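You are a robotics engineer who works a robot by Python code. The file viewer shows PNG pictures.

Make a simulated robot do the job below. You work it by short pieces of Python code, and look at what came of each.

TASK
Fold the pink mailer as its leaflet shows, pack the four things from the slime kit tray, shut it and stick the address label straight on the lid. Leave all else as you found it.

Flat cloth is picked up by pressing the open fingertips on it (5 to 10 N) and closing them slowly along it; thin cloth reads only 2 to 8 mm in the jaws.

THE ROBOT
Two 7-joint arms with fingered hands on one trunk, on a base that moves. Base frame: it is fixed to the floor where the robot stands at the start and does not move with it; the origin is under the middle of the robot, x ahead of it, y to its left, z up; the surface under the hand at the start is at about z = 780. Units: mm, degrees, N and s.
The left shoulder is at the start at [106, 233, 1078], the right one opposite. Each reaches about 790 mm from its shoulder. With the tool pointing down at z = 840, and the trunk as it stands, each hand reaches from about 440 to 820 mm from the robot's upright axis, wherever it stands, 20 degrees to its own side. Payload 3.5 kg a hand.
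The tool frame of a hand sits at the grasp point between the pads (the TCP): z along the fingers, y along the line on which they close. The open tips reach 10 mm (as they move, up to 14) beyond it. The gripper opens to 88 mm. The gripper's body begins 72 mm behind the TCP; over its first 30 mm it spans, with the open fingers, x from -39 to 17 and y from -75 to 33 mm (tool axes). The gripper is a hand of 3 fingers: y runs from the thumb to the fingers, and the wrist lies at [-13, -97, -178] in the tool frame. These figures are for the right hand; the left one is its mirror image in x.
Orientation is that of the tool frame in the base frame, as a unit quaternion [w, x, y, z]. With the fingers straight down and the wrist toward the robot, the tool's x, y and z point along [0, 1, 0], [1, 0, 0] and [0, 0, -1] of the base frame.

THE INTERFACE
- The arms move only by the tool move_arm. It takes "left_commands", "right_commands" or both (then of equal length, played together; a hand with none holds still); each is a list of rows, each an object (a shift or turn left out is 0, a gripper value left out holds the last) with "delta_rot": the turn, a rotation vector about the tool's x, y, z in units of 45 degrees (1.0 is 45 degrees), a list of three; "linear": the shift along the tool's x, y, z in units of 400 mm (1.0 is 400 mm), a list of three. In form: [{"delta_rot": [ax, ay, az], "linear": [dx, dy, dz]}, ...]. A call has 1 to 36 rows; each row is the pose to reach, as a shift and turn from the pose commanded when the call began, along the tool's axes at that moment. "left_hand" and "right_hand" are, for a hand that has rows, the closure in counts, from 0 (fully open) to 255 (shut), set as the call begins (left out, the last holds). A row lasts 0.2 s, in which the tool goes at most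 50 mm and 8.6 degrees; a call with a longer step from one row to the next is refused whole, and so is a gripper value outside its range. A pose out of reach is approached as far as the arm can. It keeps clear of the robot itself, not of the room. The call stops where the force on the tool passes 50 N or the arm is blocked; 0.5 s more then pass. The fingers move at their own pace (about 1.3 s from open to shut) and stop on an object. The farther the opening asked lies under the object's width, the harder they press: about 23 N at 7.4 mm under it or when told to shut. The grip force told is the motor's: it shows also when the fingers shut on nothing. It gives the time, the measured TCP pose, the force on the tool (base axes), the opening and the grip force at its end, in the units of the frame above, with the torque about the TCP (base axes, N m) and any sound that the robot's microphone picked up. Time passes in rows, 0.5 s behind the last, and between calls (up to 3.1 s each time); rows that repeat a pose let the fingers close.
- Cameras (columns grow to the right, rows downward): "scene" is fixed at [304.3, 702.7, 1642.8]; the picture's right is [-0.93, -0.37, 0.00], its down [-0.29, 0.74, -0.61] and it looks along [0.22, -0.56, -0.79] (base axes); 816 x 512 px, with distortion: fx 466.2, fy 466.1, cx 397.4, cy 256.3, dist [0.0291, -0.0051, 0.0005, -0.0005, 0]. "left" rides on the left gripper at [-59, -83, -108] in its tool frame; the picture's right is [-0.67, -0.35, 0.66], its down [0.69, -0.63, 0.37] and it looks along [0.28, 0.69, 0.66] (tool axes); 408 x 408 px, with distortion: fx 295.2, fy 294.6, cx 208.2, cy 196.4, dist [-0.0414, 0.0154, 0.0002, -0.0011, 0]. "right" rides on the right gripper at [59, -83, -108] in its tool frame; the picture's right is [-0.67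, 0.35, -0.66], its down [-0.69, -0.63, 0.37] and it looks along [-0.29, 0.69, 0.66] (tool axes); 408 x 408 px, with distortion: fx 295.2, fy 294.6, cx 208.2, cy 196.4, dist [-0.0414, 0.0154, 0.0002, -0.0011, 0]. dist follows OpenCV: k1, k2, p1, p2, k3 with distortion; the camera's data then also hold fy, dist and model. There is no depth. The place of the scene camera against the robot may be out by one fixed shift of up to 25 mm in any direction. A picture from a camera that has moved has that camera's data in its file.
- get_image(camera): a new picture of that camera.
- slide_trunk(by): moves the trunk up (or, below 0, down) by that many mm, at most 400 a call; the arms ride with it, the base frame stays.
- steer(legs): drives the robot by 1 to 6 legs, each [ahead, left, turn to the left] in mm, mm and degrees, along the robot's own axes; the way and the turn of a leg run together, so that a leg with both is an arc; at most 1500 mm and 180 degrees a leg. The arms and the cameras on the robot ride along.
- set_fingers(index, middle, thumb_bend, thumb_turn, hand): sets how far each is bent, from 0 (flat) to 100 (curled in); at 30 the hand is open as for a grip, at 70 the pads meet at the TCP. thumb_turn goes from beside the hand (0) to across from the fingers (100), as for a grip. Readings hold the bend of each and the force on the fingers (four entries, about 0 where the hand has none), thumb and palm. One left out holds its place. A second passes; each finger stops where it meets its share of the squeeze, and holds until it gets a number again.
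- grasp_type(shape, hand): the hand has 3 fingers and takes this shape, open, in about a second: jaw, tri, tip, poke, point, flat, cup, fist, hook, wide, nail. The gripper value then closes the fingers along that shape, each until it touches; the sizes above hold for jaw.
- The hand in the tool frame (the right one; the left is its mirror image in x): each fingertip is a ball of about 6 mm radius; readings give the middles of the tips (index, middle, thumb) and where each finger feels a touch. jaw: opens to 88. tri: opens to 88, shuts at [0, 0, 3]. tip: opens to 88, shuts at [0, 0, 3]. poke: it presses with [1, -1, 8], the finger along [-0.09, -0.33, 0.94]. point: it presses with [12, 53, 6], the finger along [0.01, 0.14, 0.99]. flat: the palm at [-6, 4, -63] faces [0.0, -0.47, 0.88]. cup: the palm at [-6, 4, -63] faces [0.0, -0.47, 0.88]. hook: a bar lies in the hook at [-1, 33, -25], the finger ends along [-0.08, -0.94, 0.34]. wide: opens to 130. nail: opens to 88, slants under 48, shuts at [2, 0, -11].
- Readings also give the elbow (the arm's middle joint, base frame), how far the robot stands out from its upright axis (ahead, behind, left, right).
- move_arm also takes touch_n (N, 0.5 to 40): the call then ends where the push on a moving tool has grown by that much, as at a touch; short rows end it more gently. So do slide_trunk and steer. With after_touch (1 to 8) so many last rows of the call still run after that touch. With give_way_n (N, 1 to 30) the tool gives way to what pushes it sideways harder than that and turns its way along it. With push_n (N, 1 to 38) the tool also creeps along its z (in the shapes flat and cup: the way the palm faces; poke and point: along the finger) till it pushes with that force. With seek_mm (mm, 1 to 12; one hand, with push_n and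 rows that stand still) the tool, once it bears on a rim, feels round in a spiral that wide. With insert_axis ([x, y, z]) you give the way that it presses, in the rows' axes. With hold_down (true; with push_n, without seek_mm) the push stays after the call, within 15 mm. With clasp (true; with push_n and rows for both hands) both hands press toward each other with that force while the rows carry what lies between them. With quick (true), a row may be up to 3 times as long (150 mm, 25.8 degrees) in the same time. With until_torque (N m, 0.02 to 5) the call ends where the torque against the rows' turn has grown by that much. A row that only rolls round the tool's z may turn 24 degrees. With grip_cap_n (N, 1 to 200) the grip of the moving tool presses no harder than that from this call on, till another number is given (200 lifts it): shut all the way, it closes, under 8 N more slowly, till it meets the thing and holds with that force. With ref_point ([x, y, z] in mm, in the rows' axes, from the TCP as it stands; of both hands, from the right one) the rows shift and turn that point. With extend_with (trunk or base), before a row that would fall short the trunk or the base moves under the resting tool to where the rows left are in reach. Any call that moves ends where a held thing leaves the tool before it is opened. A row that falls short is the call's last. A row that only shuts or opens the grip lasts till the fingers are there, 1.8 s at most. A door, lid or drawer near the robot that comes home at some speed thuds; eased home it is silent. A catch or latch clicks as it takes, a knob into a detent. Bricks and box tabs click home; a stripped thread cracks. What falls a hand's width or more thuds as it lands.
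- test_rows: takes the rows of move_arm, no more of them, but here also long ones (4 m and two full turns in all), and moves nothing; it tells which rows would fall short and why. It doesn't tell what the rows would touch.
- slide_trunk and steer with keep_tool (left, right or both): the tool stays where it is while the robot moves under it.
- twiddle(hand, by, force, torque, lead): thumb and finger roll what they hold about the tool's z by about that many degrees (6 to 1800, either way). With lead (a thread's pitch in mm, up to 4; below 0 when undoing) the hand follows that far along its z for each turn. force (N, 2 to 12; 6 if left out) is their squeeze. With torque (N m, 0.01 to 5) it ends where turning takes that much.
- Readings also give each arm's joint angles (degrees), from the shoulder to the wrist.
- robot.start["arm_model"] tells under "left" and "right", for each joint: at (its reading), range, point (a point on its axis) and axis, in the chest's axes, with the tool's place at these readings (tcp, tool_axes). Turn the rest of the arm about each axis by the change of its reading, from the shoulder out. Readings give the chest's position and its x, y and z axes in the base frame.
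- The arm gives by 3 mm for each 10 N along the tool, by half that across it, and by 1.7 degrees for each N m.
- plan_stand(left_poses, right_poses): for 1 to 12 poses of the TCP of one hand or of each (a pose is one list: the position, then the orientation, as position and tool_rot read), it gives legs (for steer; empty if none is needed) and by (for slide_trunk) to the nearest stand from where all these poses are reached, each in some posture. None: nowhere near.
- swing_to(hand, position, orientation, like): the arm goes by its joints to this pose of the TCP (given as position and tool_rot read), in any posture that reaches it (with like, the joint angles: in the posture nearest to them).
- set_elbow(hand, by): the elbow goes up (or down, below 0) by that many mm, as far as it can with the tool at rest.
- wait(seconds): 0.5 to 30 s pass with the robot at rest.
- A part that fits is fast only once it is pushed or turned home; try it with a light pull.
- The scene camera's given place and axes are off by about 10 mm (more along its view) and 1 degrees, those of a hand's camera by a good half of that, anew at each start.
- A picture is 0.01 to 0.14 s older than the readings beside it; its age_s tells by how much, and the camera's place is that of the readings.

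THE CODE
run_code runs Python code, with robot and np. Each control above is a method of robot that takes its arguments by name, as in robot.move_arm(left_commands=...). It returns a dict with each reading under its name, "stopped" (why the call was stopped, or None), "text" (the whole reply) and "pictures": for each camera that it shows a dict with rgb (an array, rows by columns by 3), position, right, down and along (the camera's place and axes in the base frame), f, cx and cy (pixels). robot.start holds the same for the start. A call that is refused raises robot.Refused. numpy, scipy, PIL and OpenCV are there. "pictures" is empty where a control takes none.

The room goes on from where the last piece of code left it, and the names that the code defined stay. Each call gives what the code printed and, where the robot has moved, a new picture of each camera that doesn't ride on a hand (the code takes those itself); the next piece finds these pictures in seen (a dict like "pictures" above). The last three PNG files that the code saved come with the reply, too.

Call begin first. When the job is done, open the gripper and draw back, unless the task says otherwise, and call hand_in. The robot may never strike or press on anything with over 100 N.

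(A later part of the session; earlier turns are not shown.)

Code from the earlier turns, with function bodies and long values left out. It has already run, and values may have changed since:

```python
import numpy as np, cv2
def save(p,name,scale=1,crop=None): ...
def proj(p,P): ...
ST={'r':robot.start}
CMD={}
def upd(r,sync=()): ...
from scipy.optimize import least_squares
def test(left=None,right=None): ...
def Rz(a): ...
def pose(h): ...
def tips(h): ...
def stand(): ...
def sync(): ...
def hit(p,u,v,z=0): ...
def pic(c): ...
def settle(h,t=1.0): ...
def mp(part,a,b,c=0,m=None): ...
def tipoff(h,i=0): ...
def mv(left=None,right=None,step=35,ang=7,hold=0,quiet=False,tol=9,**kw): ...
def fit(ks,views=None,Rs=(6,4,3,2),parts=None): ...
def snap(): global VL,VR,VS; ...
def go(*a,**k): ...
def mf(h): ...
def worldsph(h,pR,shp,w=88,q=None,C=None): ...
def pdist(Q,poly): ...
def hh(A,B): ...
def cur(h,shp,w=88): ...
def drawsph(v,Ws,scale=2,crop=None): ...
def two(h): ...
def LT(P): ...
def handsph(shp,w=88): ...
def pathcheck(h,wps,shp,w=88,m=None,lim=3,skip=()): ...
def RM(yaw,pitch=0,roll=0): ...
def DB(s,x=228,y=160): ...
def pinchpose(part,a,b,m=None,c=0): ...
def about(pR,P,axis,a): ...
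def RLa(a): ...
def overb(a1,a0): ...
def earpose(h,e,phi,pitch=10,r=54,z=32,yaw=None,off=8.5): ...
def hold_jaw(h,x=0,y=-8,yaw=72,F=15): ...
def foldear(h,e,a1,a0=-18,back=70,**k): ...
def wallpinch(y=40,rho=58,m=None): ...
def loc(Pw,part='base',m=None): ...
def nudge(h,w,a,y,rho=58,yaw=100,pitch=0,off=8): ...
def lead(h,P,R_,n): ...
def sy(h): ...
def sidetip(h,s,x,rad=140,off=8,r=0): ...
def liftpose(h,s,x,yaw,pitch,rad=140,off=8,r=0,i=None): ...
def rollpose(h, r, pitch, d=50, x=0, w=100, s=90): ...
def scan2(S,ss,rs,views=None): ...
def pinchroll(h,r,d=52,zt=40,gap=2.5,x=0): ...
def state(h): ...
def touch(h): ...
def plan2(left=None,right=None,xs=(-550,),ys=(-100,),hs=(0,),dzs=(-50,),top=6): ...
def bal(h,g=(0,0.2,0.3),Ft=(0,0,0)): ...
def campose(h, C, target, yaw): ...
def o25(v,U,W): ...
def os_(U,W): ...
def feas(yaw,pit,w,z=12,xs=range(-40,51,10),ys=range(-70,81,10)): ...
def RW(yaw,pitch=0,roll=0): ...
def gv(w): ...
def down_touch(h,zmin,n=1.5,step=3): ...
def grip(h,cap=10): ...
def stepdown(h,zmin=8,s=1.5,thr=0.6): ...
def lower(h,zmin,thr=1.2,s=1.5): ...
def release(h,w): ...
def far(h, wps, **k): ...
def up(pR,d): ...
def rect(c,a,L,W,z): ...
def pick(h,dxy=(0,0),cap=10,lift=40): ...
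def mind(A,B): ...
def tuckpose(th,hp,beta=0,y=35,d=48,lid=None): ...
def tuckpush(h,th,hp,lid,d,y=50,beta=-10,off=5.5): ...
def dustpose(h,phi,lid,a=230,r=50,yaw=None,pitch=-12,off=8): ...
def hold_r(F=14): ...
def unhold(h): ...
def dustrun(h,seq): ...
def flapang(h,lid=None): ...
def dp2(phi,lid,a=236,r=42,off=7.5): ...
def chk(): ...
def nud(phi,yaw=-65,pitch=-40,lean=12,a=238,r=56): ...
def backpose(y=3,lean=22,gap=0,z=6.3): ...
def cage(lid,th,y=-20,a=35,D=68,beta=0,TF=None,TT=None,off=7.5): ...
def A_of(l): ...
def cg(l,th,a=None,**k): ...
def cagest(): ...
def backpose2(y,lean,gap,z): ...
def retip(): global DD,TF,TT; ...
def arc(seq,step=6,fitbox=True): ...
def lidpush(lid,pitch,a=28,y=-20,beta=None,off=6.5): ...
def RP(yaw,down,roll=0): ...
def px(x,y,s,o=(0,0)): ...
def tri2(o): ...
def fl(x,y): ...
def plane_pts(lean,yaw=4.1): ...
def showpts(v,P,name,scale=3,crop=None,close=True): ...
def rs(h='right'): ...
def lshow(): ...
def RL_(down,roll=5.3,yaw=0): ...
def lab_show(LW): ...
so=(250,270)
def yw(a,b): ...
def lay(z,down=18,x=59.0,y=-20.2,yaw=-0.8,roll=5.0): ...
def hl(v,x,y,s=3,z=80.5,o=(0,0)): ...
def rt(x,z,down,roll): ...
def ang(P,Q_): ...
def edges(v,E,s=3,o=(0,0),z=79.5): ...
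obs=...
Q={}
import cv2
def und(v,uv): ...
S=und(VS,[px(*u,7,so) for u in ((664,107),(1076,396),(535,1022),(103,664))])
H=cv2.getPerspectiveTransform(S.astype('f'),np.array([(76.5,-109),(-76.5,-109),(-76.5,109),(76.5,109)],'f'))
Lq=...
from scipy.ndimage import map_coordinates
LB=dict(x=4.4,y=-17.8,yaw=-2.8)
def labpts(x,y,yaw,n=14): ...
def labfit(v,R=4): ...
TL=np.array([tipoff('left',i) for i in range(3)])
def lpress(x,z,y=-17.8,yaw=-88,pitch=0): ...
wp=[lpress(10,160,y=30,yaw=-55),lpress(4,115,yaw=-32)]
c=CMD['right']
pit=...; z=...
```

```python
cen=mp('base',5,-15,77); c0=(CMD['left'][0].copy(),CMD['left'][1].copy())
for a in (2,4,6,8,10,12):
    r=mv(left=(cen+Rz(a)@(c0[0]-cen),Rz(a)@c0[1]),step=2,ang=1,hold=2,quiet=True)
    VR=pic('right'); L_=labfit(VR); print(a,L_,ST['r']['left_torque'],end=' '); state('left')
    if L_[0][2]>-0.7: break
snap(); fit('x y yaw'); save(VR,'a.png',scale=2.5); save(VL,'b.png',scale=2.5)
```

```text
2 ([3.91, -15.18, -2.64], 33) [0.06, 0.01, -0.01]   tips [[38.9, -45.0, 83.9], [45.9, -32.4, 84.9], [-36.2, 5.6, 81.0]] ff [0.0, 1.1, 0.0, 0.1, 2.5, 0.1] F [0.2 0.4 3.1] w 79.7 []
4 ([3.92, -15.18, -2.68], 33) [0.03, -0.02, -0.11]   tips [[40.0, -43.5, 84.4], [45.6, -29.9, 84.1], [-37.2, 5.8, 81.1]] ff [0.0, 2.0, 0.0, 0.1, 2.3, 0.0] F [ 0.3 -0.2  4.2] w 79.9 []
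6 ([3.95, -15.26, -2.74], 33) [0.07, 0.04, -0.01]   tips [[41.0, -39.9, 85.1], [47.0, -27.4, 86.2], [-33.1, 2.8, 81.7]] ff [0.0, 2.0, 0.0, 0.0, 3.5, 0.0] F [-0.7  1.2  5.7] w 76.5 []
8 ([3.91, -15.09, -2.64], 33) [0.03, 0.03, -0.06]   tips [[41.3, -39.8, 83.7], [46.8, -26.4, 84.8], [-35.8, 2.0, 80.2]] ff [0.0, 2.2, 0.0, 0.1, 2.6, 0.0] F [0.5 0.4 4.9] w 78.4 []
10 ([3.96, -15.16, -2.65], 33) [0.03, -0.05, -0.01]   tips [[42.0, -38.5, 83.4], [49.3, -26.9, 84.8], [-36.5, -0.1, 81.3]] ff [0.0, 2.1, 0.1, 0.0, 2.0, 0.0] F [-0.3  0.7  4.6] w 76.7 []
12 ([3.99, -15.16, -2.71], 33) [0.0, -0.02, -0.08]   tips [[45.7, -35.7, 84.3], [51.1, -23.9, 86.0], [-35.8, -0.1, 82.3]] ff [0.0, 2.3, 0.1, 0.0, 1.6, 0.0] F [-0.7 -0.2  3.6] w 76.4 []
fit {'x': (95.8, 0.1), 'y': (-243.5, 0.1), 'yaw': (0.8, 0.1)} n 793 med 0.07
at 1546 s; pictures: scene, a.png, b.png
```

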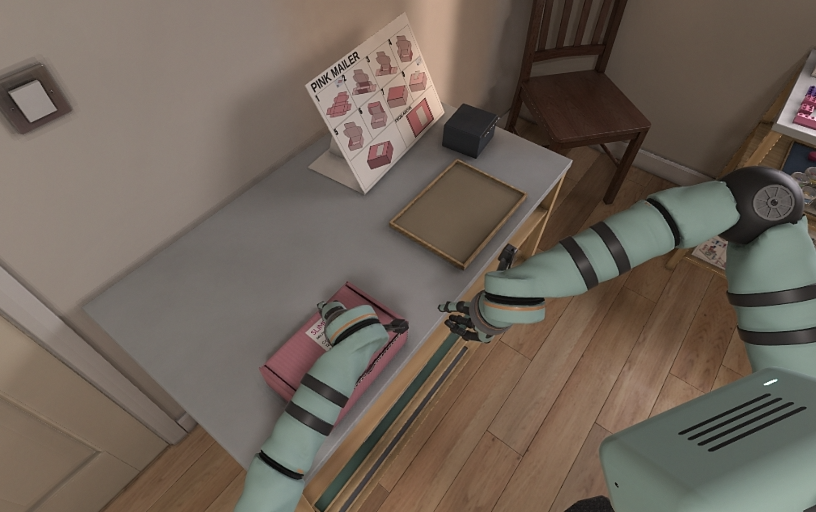

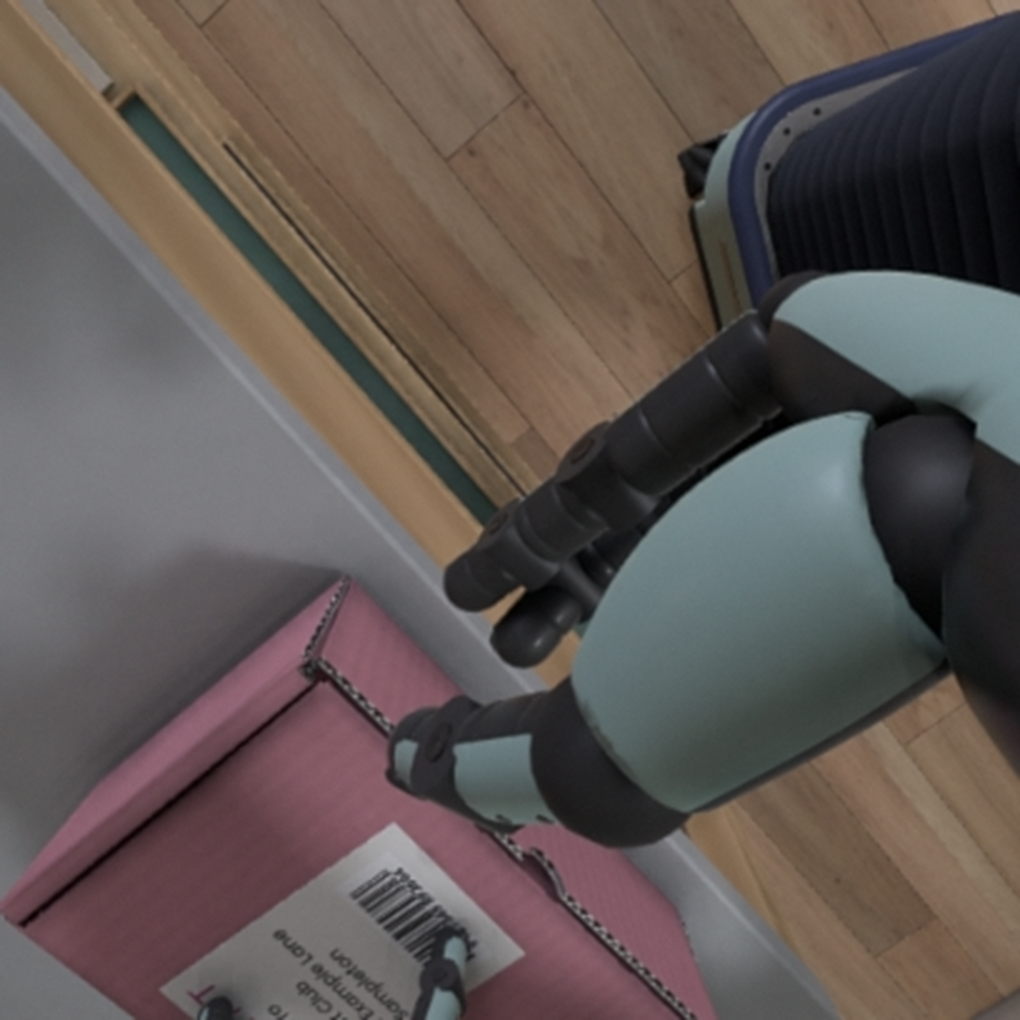

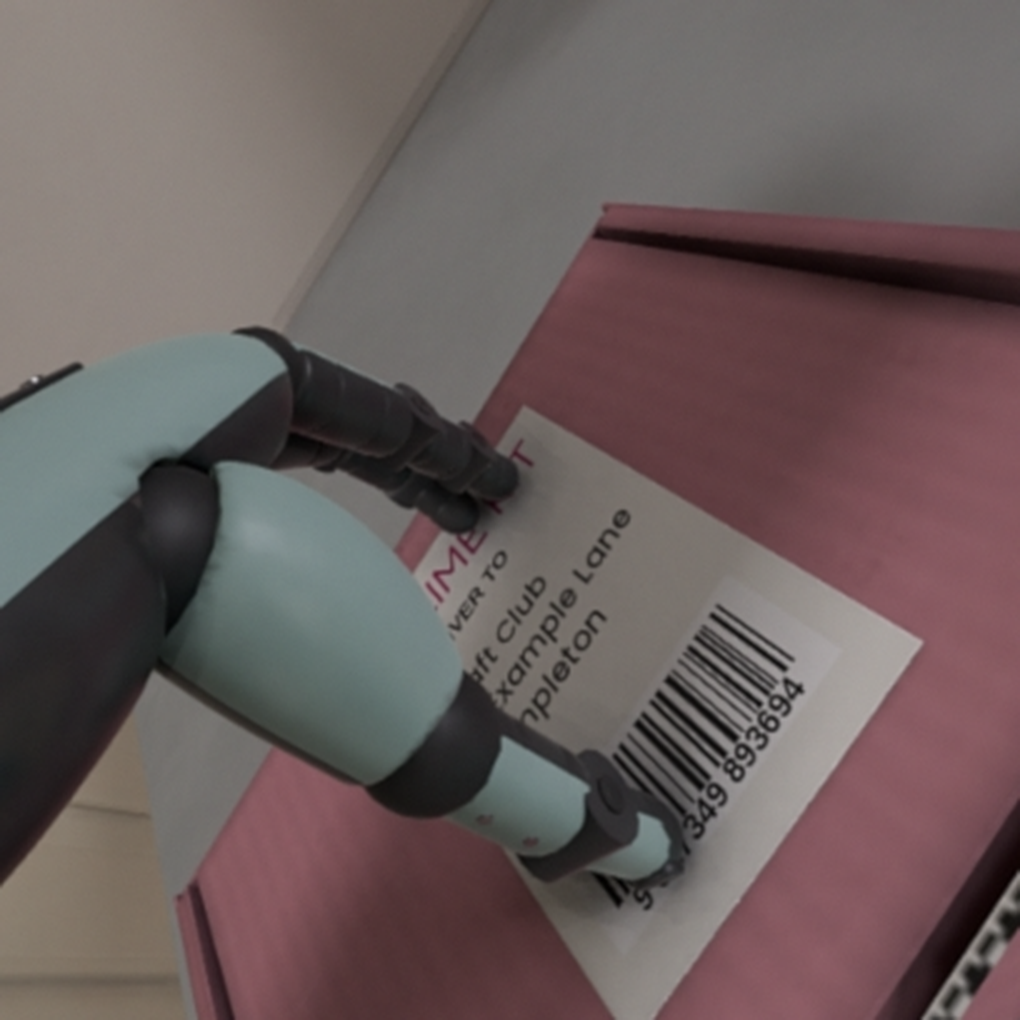

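```python
c=CMD['left']; mv(left=(c[0]+[0,0,10],None),step=3,hold=1,quiet=True)
TT=tipoff('left',2); R2=RM(-40,-9)
def thp(x,y,z): return (mp('base',x,y,z)-R2@TT,R2)
go(left=[thp(-42,33,92)],step=8,ang=3,hold=2); e=loc(tips('left')[2])-[-42,33,92]; print(e)
z=84
go(left=thp(-42,33,z),step=3,hold=2); state('left')
for i in range(8):
    if ST['r']['left_finger forces'][4]>1.0: break
    z-=1; go(left=thp(-42,33,z),step=2,hold=2); state('left')
for y in (30,28,26.5,25,23.5,22,20.5,19,17):
    r=mv(left=thp(-42,y,z),step=1.5,hold=1,quiet=True); VR=pic('right'); L_=labfit(VR); print(y,L_,end=' '); state('left')
    if L_[0][2]>-0.8: break
snap(); save(VR,'a.png',scale=2.5); save(VL,'b.png',scale=2.5)
```

```text
[-2.6  2.  -0.3]
  tips [[22.8, -26.8, 96.3], [31.7, -15.8, 97.5], [-42.4, 35.2, 84.2]] ff [0.1, 0.1, 0.0, 0.0, 0.1, 0.1] F [-0.   0.1 -0.3] w 78.7 []
  tips [[23.2, -25.9, 93.8], [32.1, -15.0, 95.0], [-42.0, 36.0, 81.7]] ff [0.0, 0.0, 0.0, 0.1, 0.0, 0.1] F [-0.   0.3 -0.1] w 78.7 []
  tips [[23.1, -25.6, 93.3], [32.0, -14.7, 94.5], [-42.1, 35.8, 79.4]] ff [0.0, 0.1, 0.0, 0.0, 0.7, 0.0] F [ 0.1 -0.1  0.4] w 80.3 []
  tips [[22.3, -27.0, 94.0], [31.2, -16.1, 95.3], [-42.2, 34.8, 81.5]] ff [0.0, 0.0, 0.0, 0.0, 1.6, 0.1] F [ 0.1 -0.6  1.9] w 81.5 []
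30 ([4.53, -14.85, -2.64], 35)   tips [[22.0, -29.6, 92.7], [30.9, -18.6, 93.9], [-45.8, 34.1, 79.8]] ff [0.0, 0.0, 0.0, 0.0, 2.2, 0.0] F [ 0.3 -0.6  3.2] w 79.7 []
28 ([4.48, -14.72, -2.65], 35)   tips [[21.2, -31.8, 94.3], [30.2, -20.9, 95.5], [-44.1, 30.5, 82.6]] ff [0.0, 0.1, 0.1, 0.0, 2.9, 0.1] F [-0.4  0.7  2.6] w 77.7 []
26.5 ([4.51, -14.81, -2.64], 35)   tips [[22.1, -32.9, 94.6], [31.0, -22.0, 95.8], [-42.5, 27.9, 81.8]] ff [0.0, 0.0, 0.0, 0.0, 2.2, 0.0] F [1.  0.5 2.5] w 79.9 []
25 ([4.55, -14.78, -2.46], 35)   tips [[22.5, -36.2, 93.7], [31.4, -25.3, 95.0], [-42.8, 25.9, 80.4]] ff [0.0, 0.0, 0.1, 0.0, 2.6, 0.0] F [-0.1  1.5  1.6] w 79.3 []
23.5 ([4.51, -14.96, -2.59], 34)   tips [[23.1, -36.6, 94.5], [32.0, -25.7, 95.8], [-41.2, 24.5, 81.2]] ff [0.0, 0.0, 0.0, 0.0, 2.0, 0.1] F [1.2 1.1 1.7] w 80.3 []
22 ([4.42, -14.81, -2.44], 34)   tips [[21.7, -37.1, 93.8], [30.7, -26.1, 95.1], [-44.2, 24.5, 81.5]] ff [0.0, 0.0, 0.0, 0.0, 3.3, 0.1] F [0.7 1.2 3.2] w 78.7 []
20.5 ([4.38, -14.98, -2.59], 33)   tips [[21.9, -39.3, 92.9], [30.9, -28.4, 94.1], [-43.5, 22.6, 80.8]] ff [0.0, 0.0, 0.0, 0.0, 4.5, 0.1] F [-0.   1.1  3.6] w 79.7 []
19 ([4.44, -14.68, -2.54], 33)   tips [[22.9, -40.0, 93.5], [31.9, -29.0, 94.8], [-43.4, 22.6, 82.7]] ff [0.0, 0.0, 0.1, 0.1, 4.0, 0.1] F [-0.5  1.1  3.8] w 79.1 []
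17 ([4.42, -14.89, -2.45], 33)   tips [[22.3, -41.7, 94.7], [31.2, -30.8, 96.0], [-42.5, 18.7, 81.8]] ff [0.0, 0.0, 0.0, 0.0, 4.3, 0.0] F [0.1 2.2 4.1] w 80.4 []
at 1560 s; pictures: scene, a.png, b.png
```

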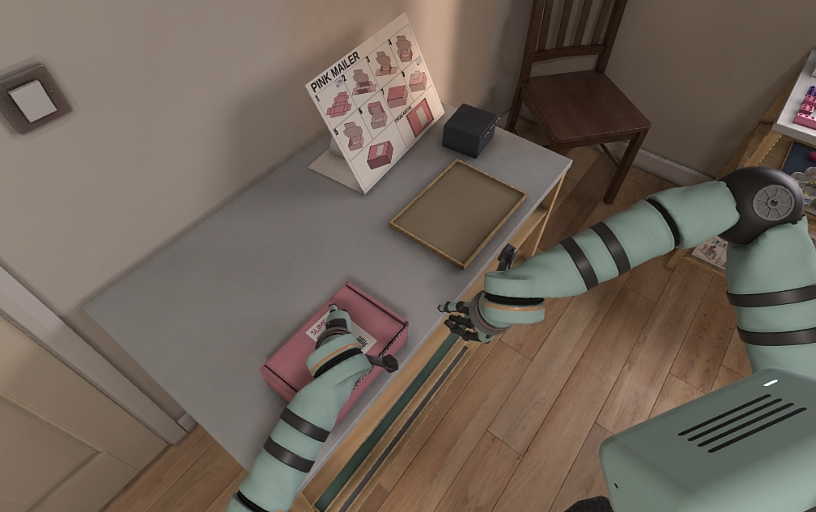

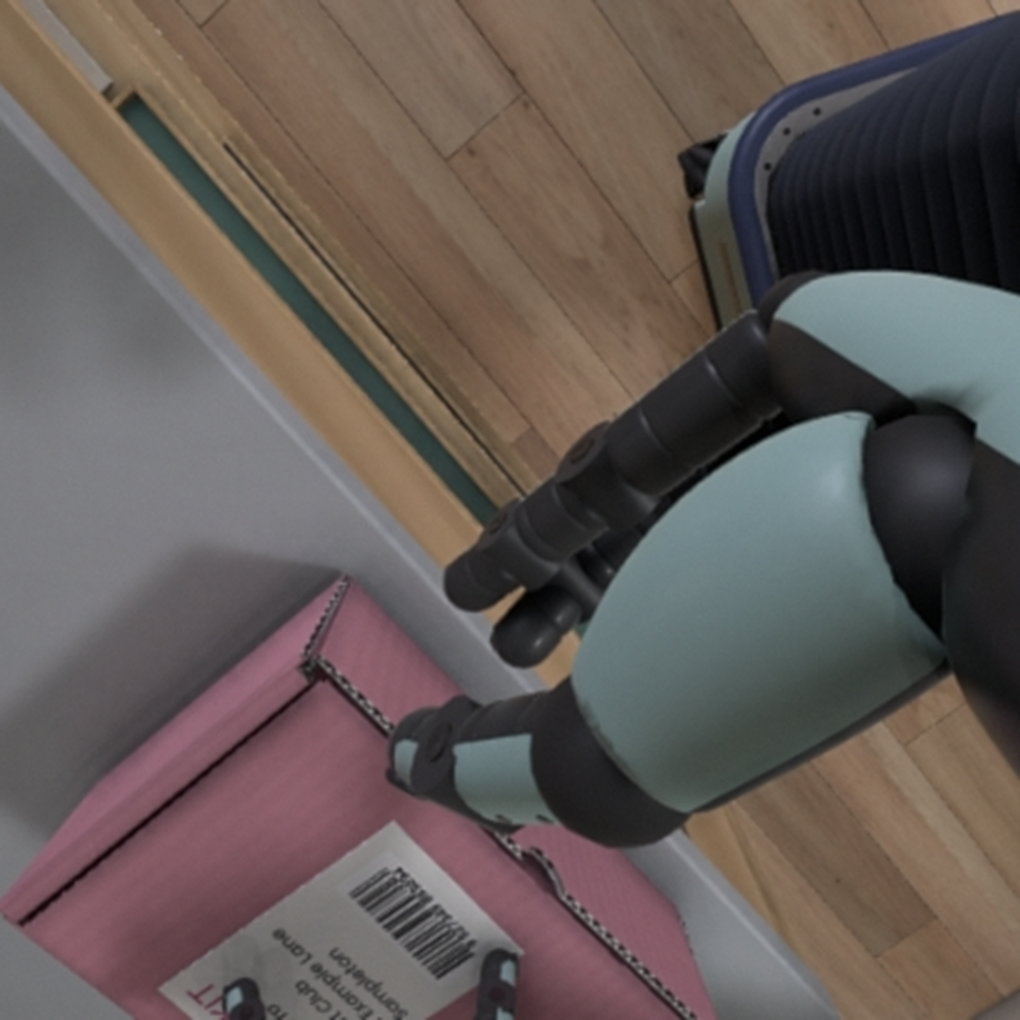

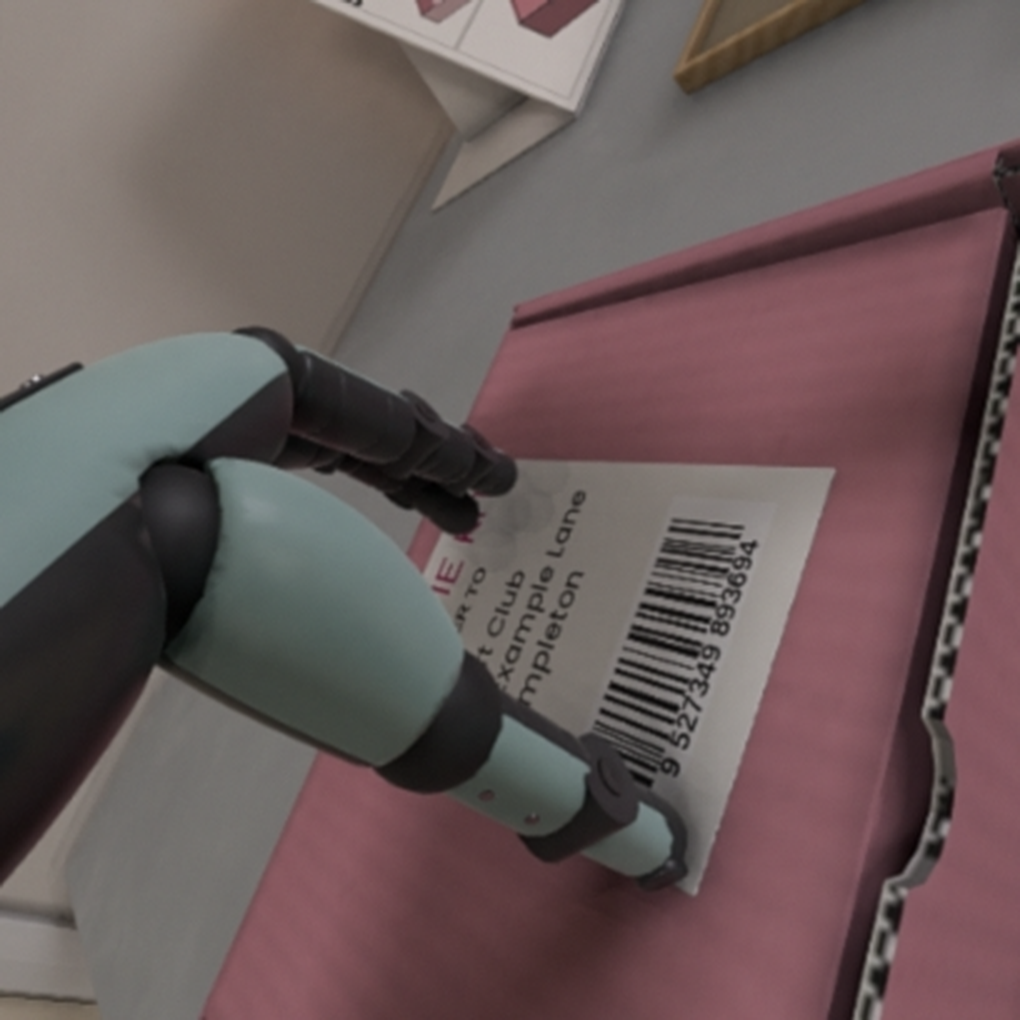

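```python
c=CMD['left']; mv(left=(c[0]+[0,0,10],None),step=3,hold=1,quiet=True); sy('left')
R2=RM(-50,-10)
def lp(u,v): return (Rz(-2.7)@[u,v,0])[:2]+[4,-17.5]
test(left=[thp(*lp(50,v),84) for v in (28,0,-28)]+[thp(*lp(-50,v),82) for v in (28,0,-28)])
print(mind(worldsph('left',thp(*lp(-50,-28),82),'jaw',78),worldsph('right',CMD['right'],'jaw',30)))
for v in (29,0,-29):
    a=lp(51,v); go(left=[thp(*a,95)],step=15,ang=4,hold=1); z=86
    go(left=thp(*a,z),step=4,hold=2)
    for i in range(8):
        f=mf('left')[2]
        if f>6: break
        z-=1.5 if f<4 else 0.8; go(left=thp(*a,z),step=2,hold=2)
    state('left')
    for u in (34,17,0,-17,-34,-51):
        z-=17*0.038+np.clip((7.5-mf('left')[2])*0.15,-0.6,0.6)
        r=mv(left=thp(*lp(u,v),z),step=4,hold=2,quiet=True); print('   ',np.round(loc(tips('left')[2]),0),np.round(mf('left'),1),r['stopped'])
    mv(left=(CMD['left'][0]+[0,0,14],None),step=4,hold=1,quiet=True)
c=CMD['left']; mv(left=[(c[0]+[0,20,50],None),(mp('base',20,130,190),RM(-80,-5))],step=20,hold=2,quiet=True)
snap(); fit('x y yaw f b lid'); print(labfit(VS),labfit(VL),labfit(VR))
save(VR,'a.png',scale=2.5); save(VL,'b.png',scale=2.5); save(VS,'c.png',scale=6,crop=(250,270,420,440))
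```

```text
every row is in reach
left fingertips at the last pose, as now bent (base frame): [[507.0, 267.0, 878.0], [519.0, 273.0, 879.0], [473.0, 351.0, 863.0]]
(58, 'cam', 'thumb')
  tips [[109.8, -63.7, 97.1], [120.4, -54.5, 98.4], [56.7, 9.1, 83.2]] ff [0.1, 0.1, 0.0, 0.1, 6.2, 0.0] F [ 0.9 -0.4  6. ] w 80.2 []
    [40. 10. 85.] [2.3 0.3 6.3] None
    [21. 10. 84.] [ 1.8 -0.1  5.1] None
    [ 4. 11. 83.] [2.2 0.1 6.9] None
    [-13.  12.  84.] [ 3.5 -0.6 10.1] None
    [-30.  13.  83.] [1.5 0.4 5.6] None
    [-44.  12.  82.] [2.5 1.2 8.9] None
  tips [[108.4, -91.8, 98.9], [119.1, -82.6, 100.2], [55.5, -19.4, 86.3]] ff [0.0, 0.1, 0.0, 0.0, 6.0, 0.0] F [ 1.9 -0.1  6.4] w 77.6 []
    [ 37. -20.  84.] [2.7 0.5 8. ] None
    [ 21. -18.  84.] [ 3.  -0.   8.2] None
    [  3. -15.  83.] [2.8 0.4 7.1] None
    [-13. -16.  82.] [ 2.6 -0.2  7.6] None
    [-31. -15.  82.] [2.5 0.  8.7] None
    [-44. -14.  83.] [2.2 1.8 8.6] None
  tips [[106.5, -120.7, 97.5], [117.1, -111.4, 98.8], [53.3, -49.5, 83.8]] ff [0.0, 0.0, 0.0, 0.0, 5.9, 0.0] F [ 1.  -0.9  6.2] w 80.3 []
    [ 35. -46.  84.] [ 3.  -0.1  7.7] None
    [ 20. -48.  84.] [2.2 0.1 6.8] None
    [  3. -45.  84.] [2.  0.2 8.3] None
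    [-14. -46.  82.] [ 3.5 -0.3  8. ] None
    [-32. -44.  82.] [ 2.5 -0.2  8.6] None
    [-49. -44.  81.] [2.7 0.5 7.5] None
fit {'x': (95.9, 0.2), 'y': (-242.9, 0.1), 'yaw': (0.9, 0.1), 'f': (89.2, 0.2), 'b': (90.4, 0.2), 'lid': (91.8, 0.2)} n 1185 med 0.07
([3.41, -18.1, -2.91], 56) ([4.6, -17.65, -3.07], 56) ([5.29, -14.91, -2.83], 35)
at 1617 s; pictures: scene, a.png, b.png, c.png
```

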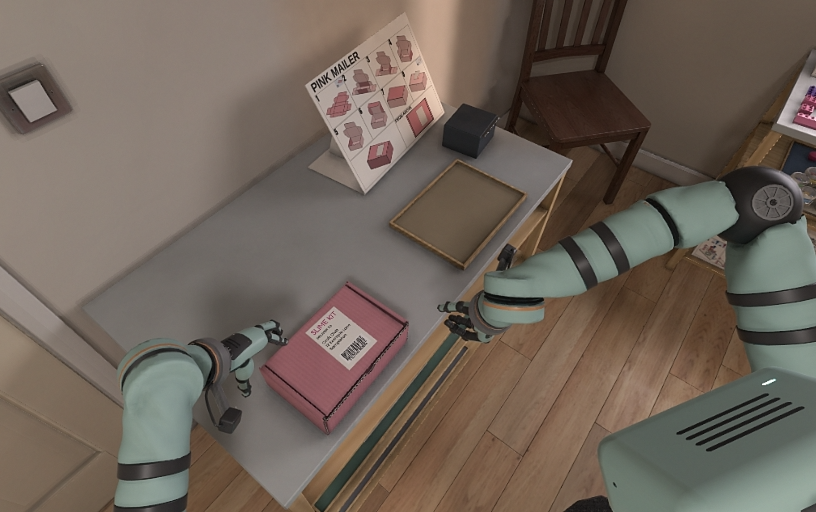

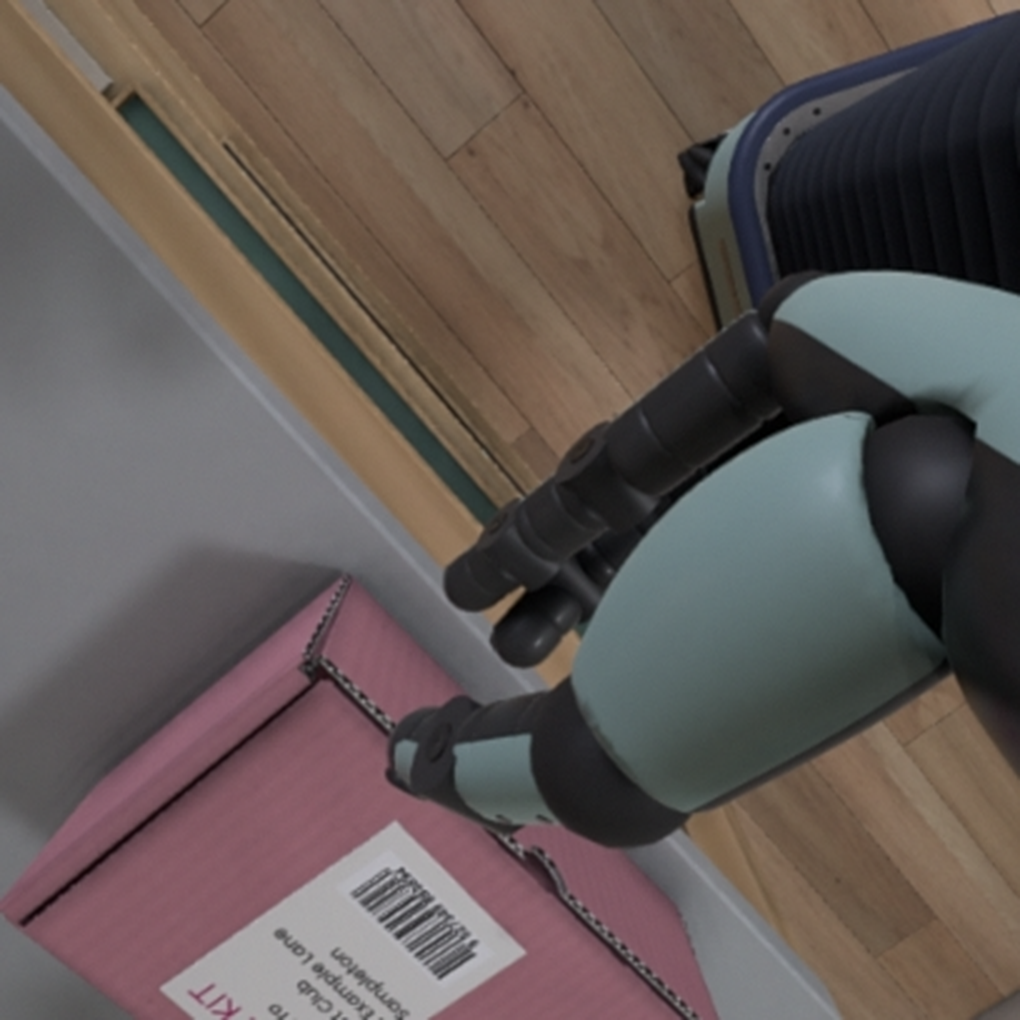

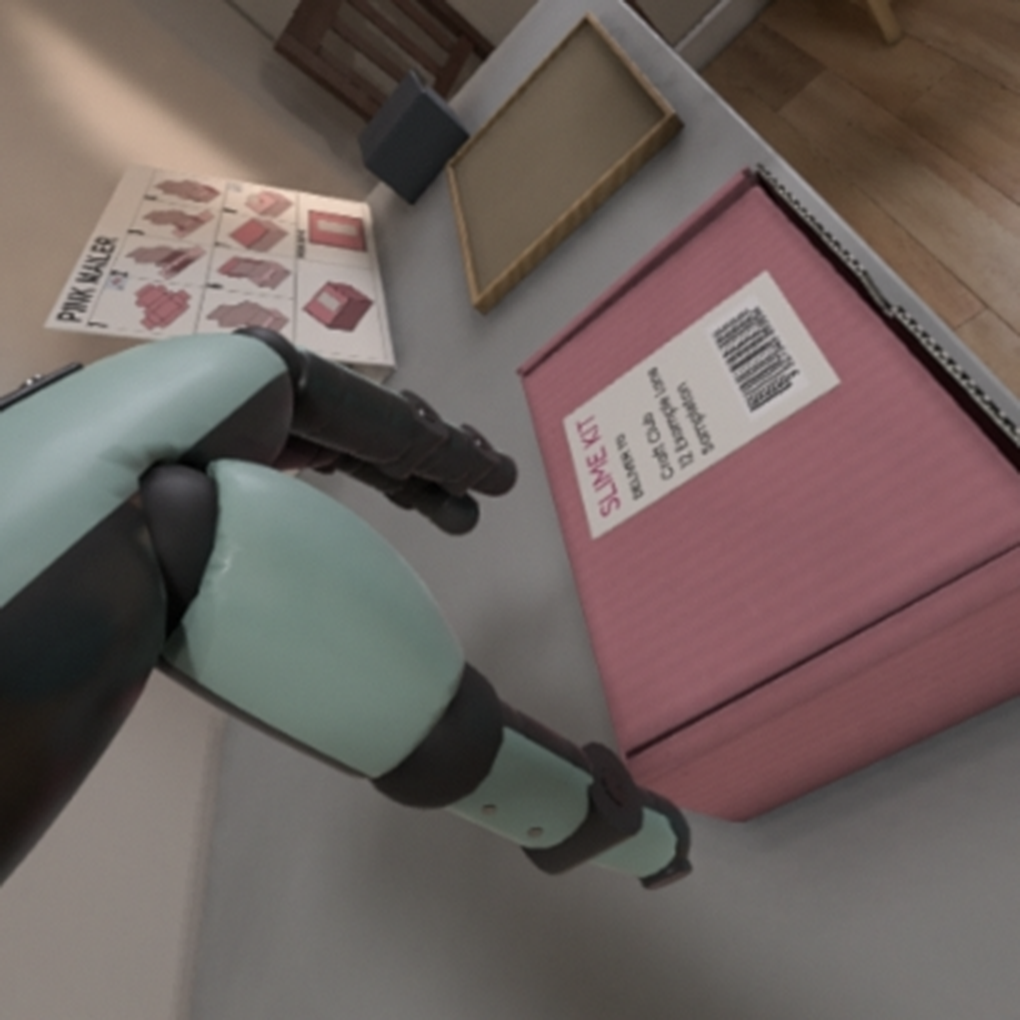

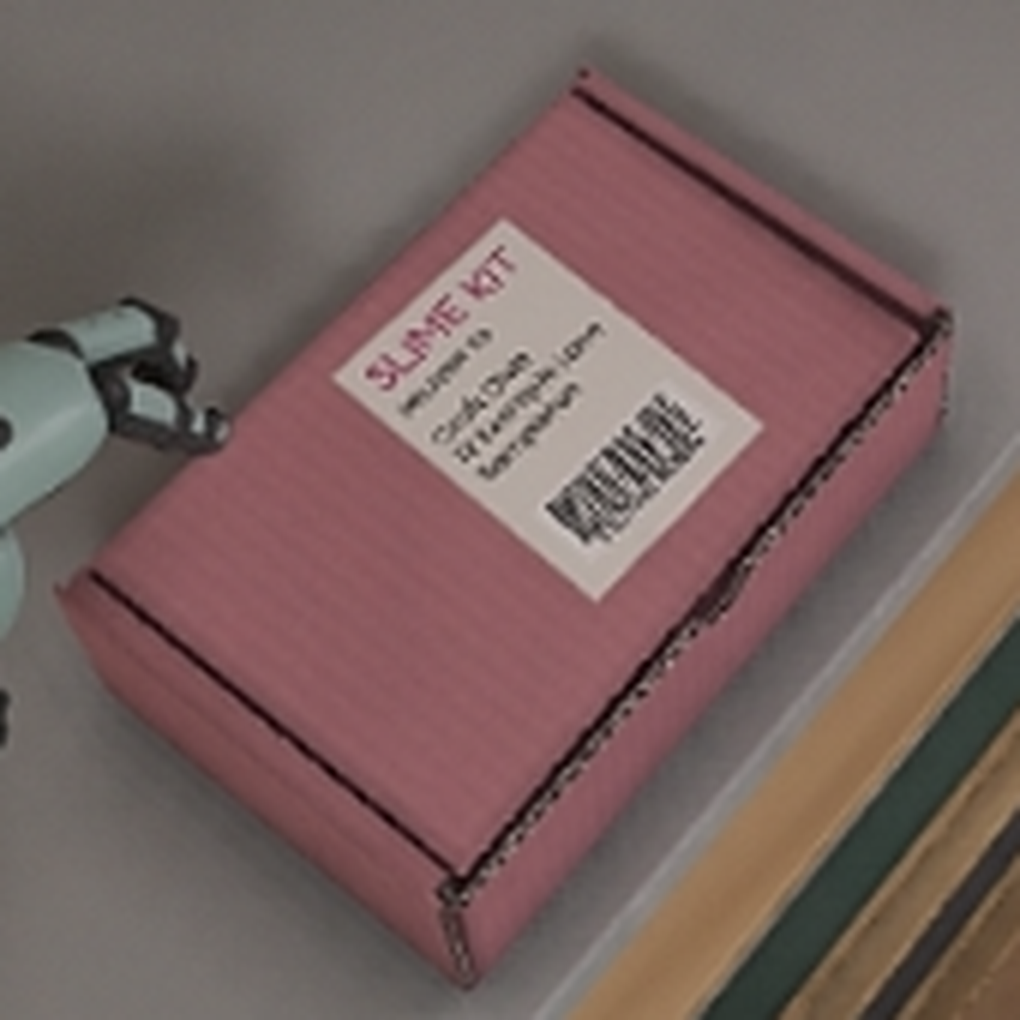

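```python
sync(); cl,cr=CMD['left'],CMD['right']
r=mv(left=(cl[0]+[-60,30,40],None),right=(cr[0]+[0,-20,50],None),step=15,hold=6,left_hand=0,right_hand=0,grip_cap_n=200,quiet=True)
r=robot.steer(legs=[[-150,0,0]]); upd(r); sync(); print(stand(),r['stopped'],np.round(pose('left')[0]),np.round(pose('right')[0]))
r=robot.wait(seconds=20); upd(r); print(r['left_gripper_width'],r['right_gripper_width'],[l for l in r['text'].split('\n') if 'sound' in l])
snap(); fit('x y yaw f b lid',views=[VS]); print(labfit(VS))
s0=robot.start['pictures']['scene']['rgb']; save(np.vstack([s0,VS['rgb']]),'a.png',scale=1.5)
save(np.hstack([s0[0:290,290:660],VS['rgb'][0:290,290:660]]),'b.png',scale=2.2); save(VS,'c.png',scale=6,crop=(250,270,420,440))
```

```text
[-683.4  -87.4  -21.8] None [-87. -24. 231.] [-205. -331.  228.]
86.7 82.8 []
fit {'x': (95.8, 0.2), 'y': (-243.5, 0.1), 'yaw': (1.1, 0.1), 'f': (89.6, 0.3), 'b': (90.0, 0.2), 'lid': (92.7, 0.5)} n 524 med 0.04
([3.41, -17.46, -3.15], 56)
at 1642 s; pictures: scene, a.png, b.png, c.png
```

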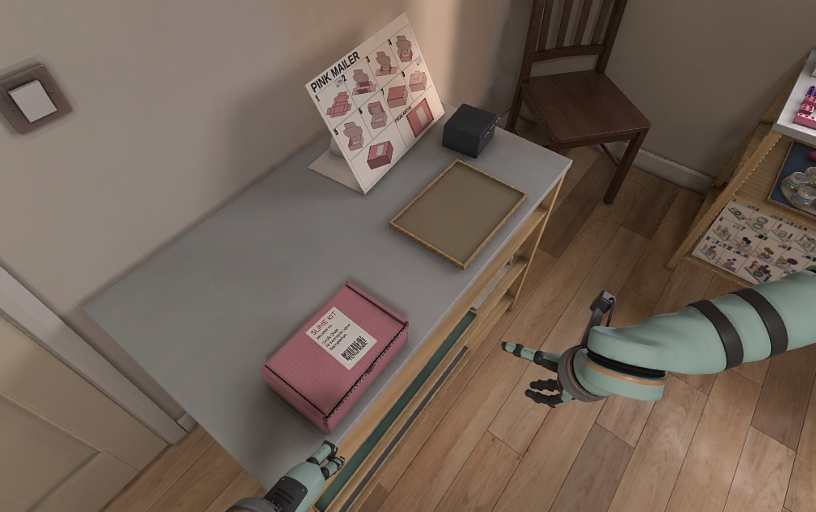

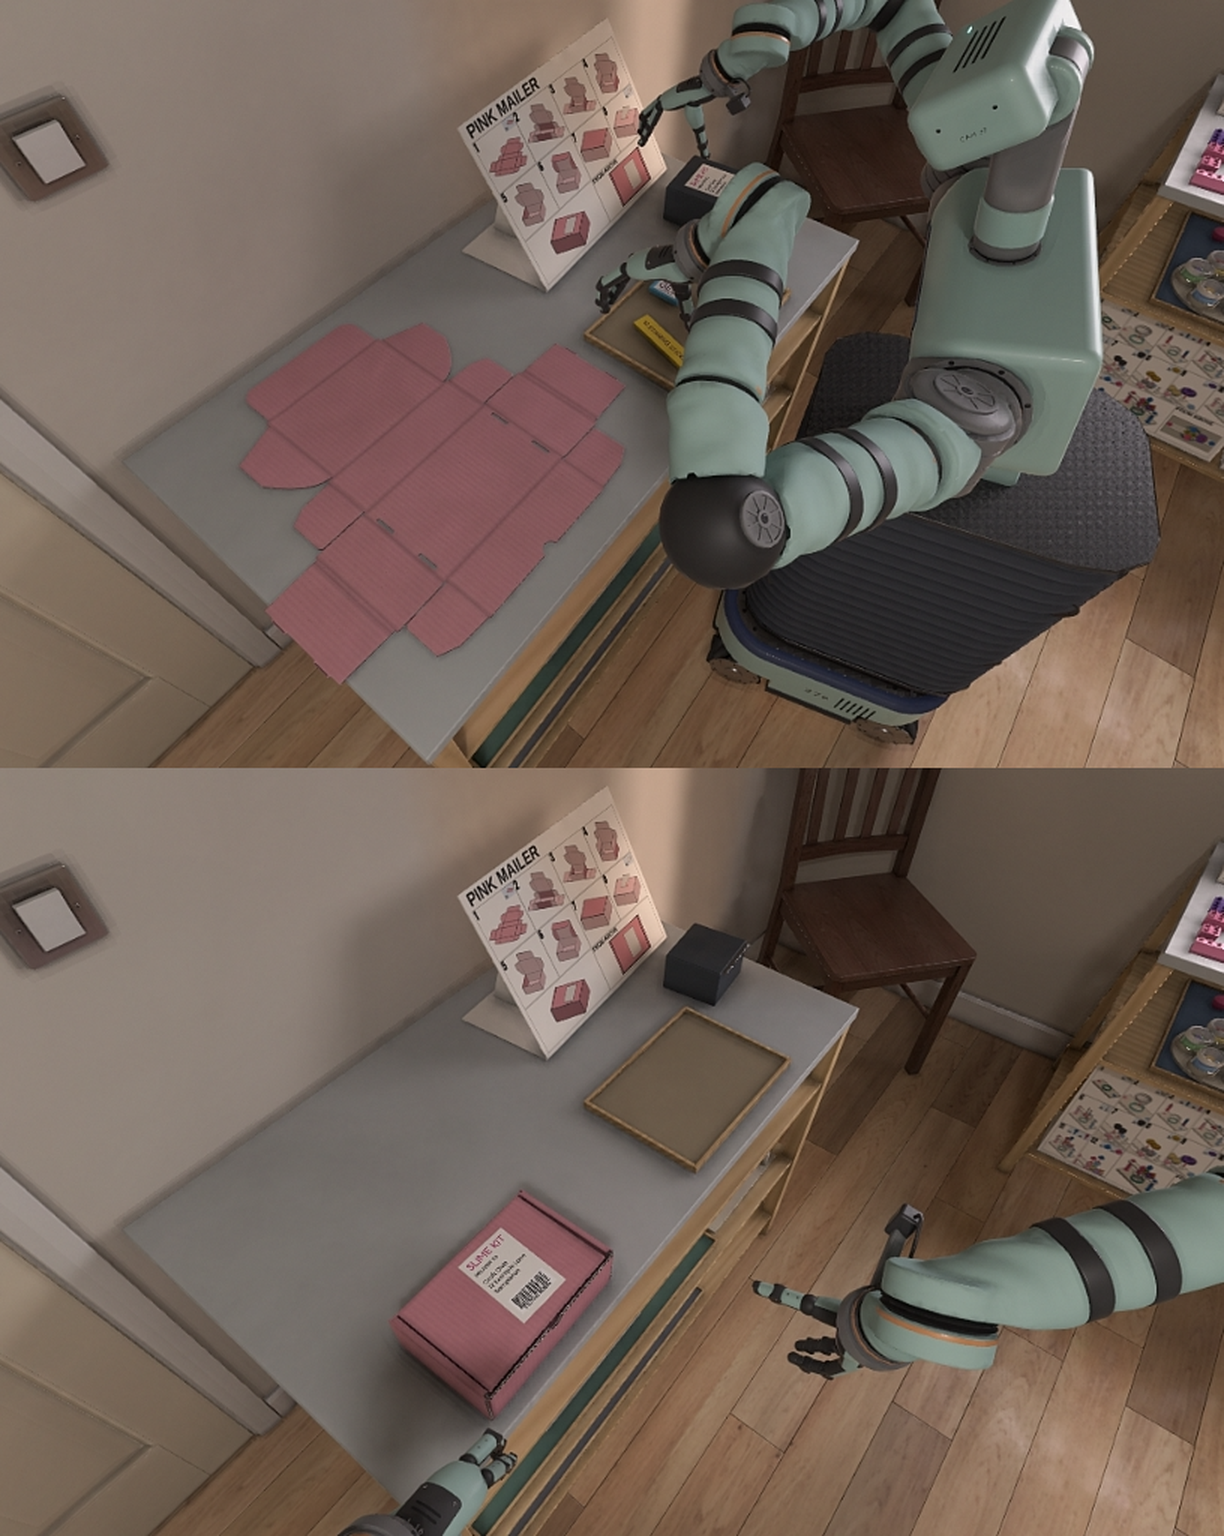

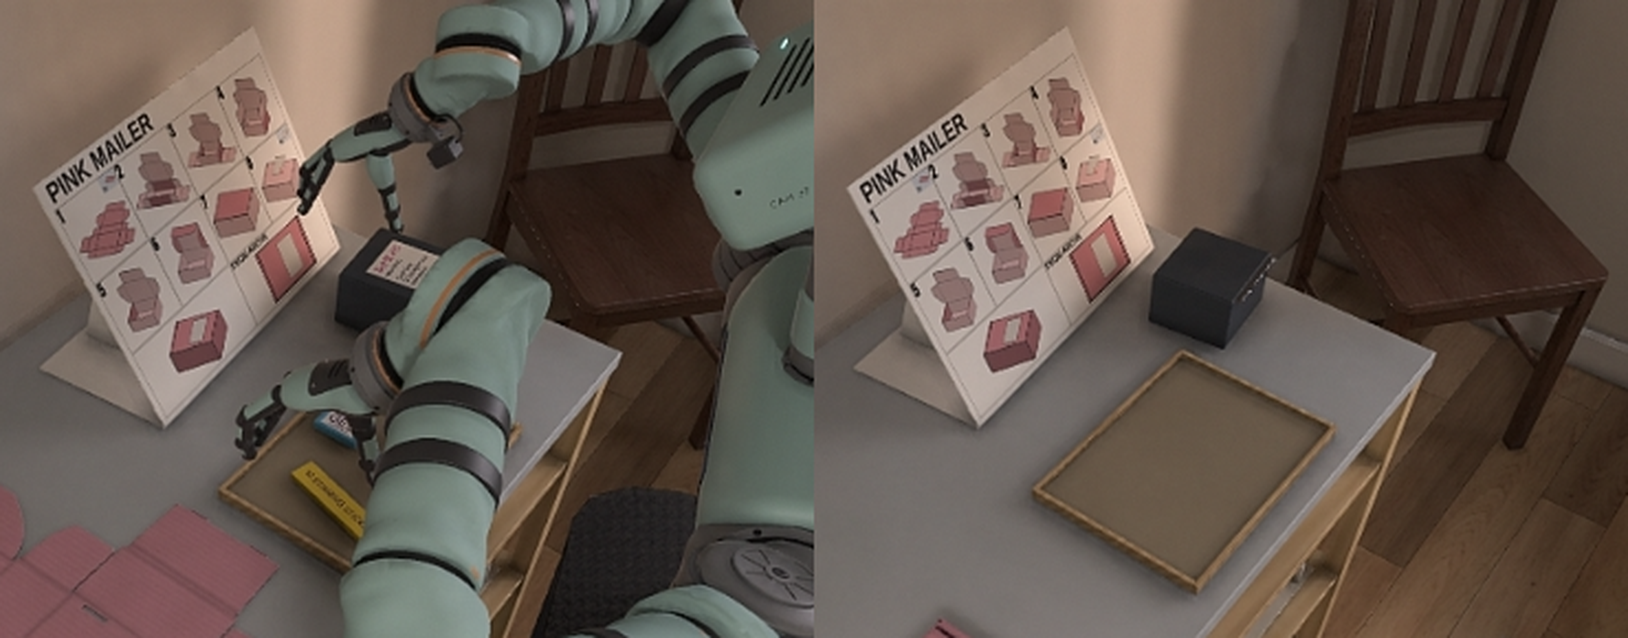

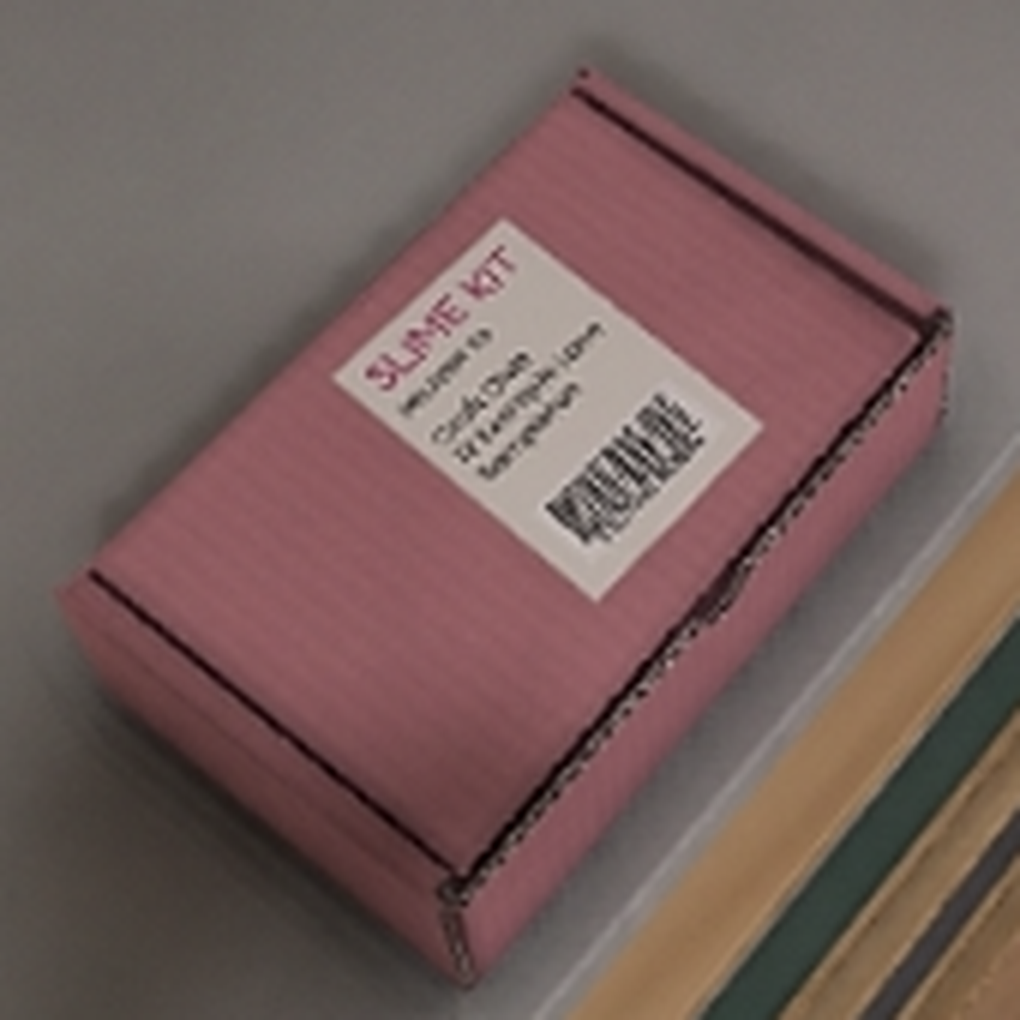

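Request:
hand_in()

```text
Handed in.
```

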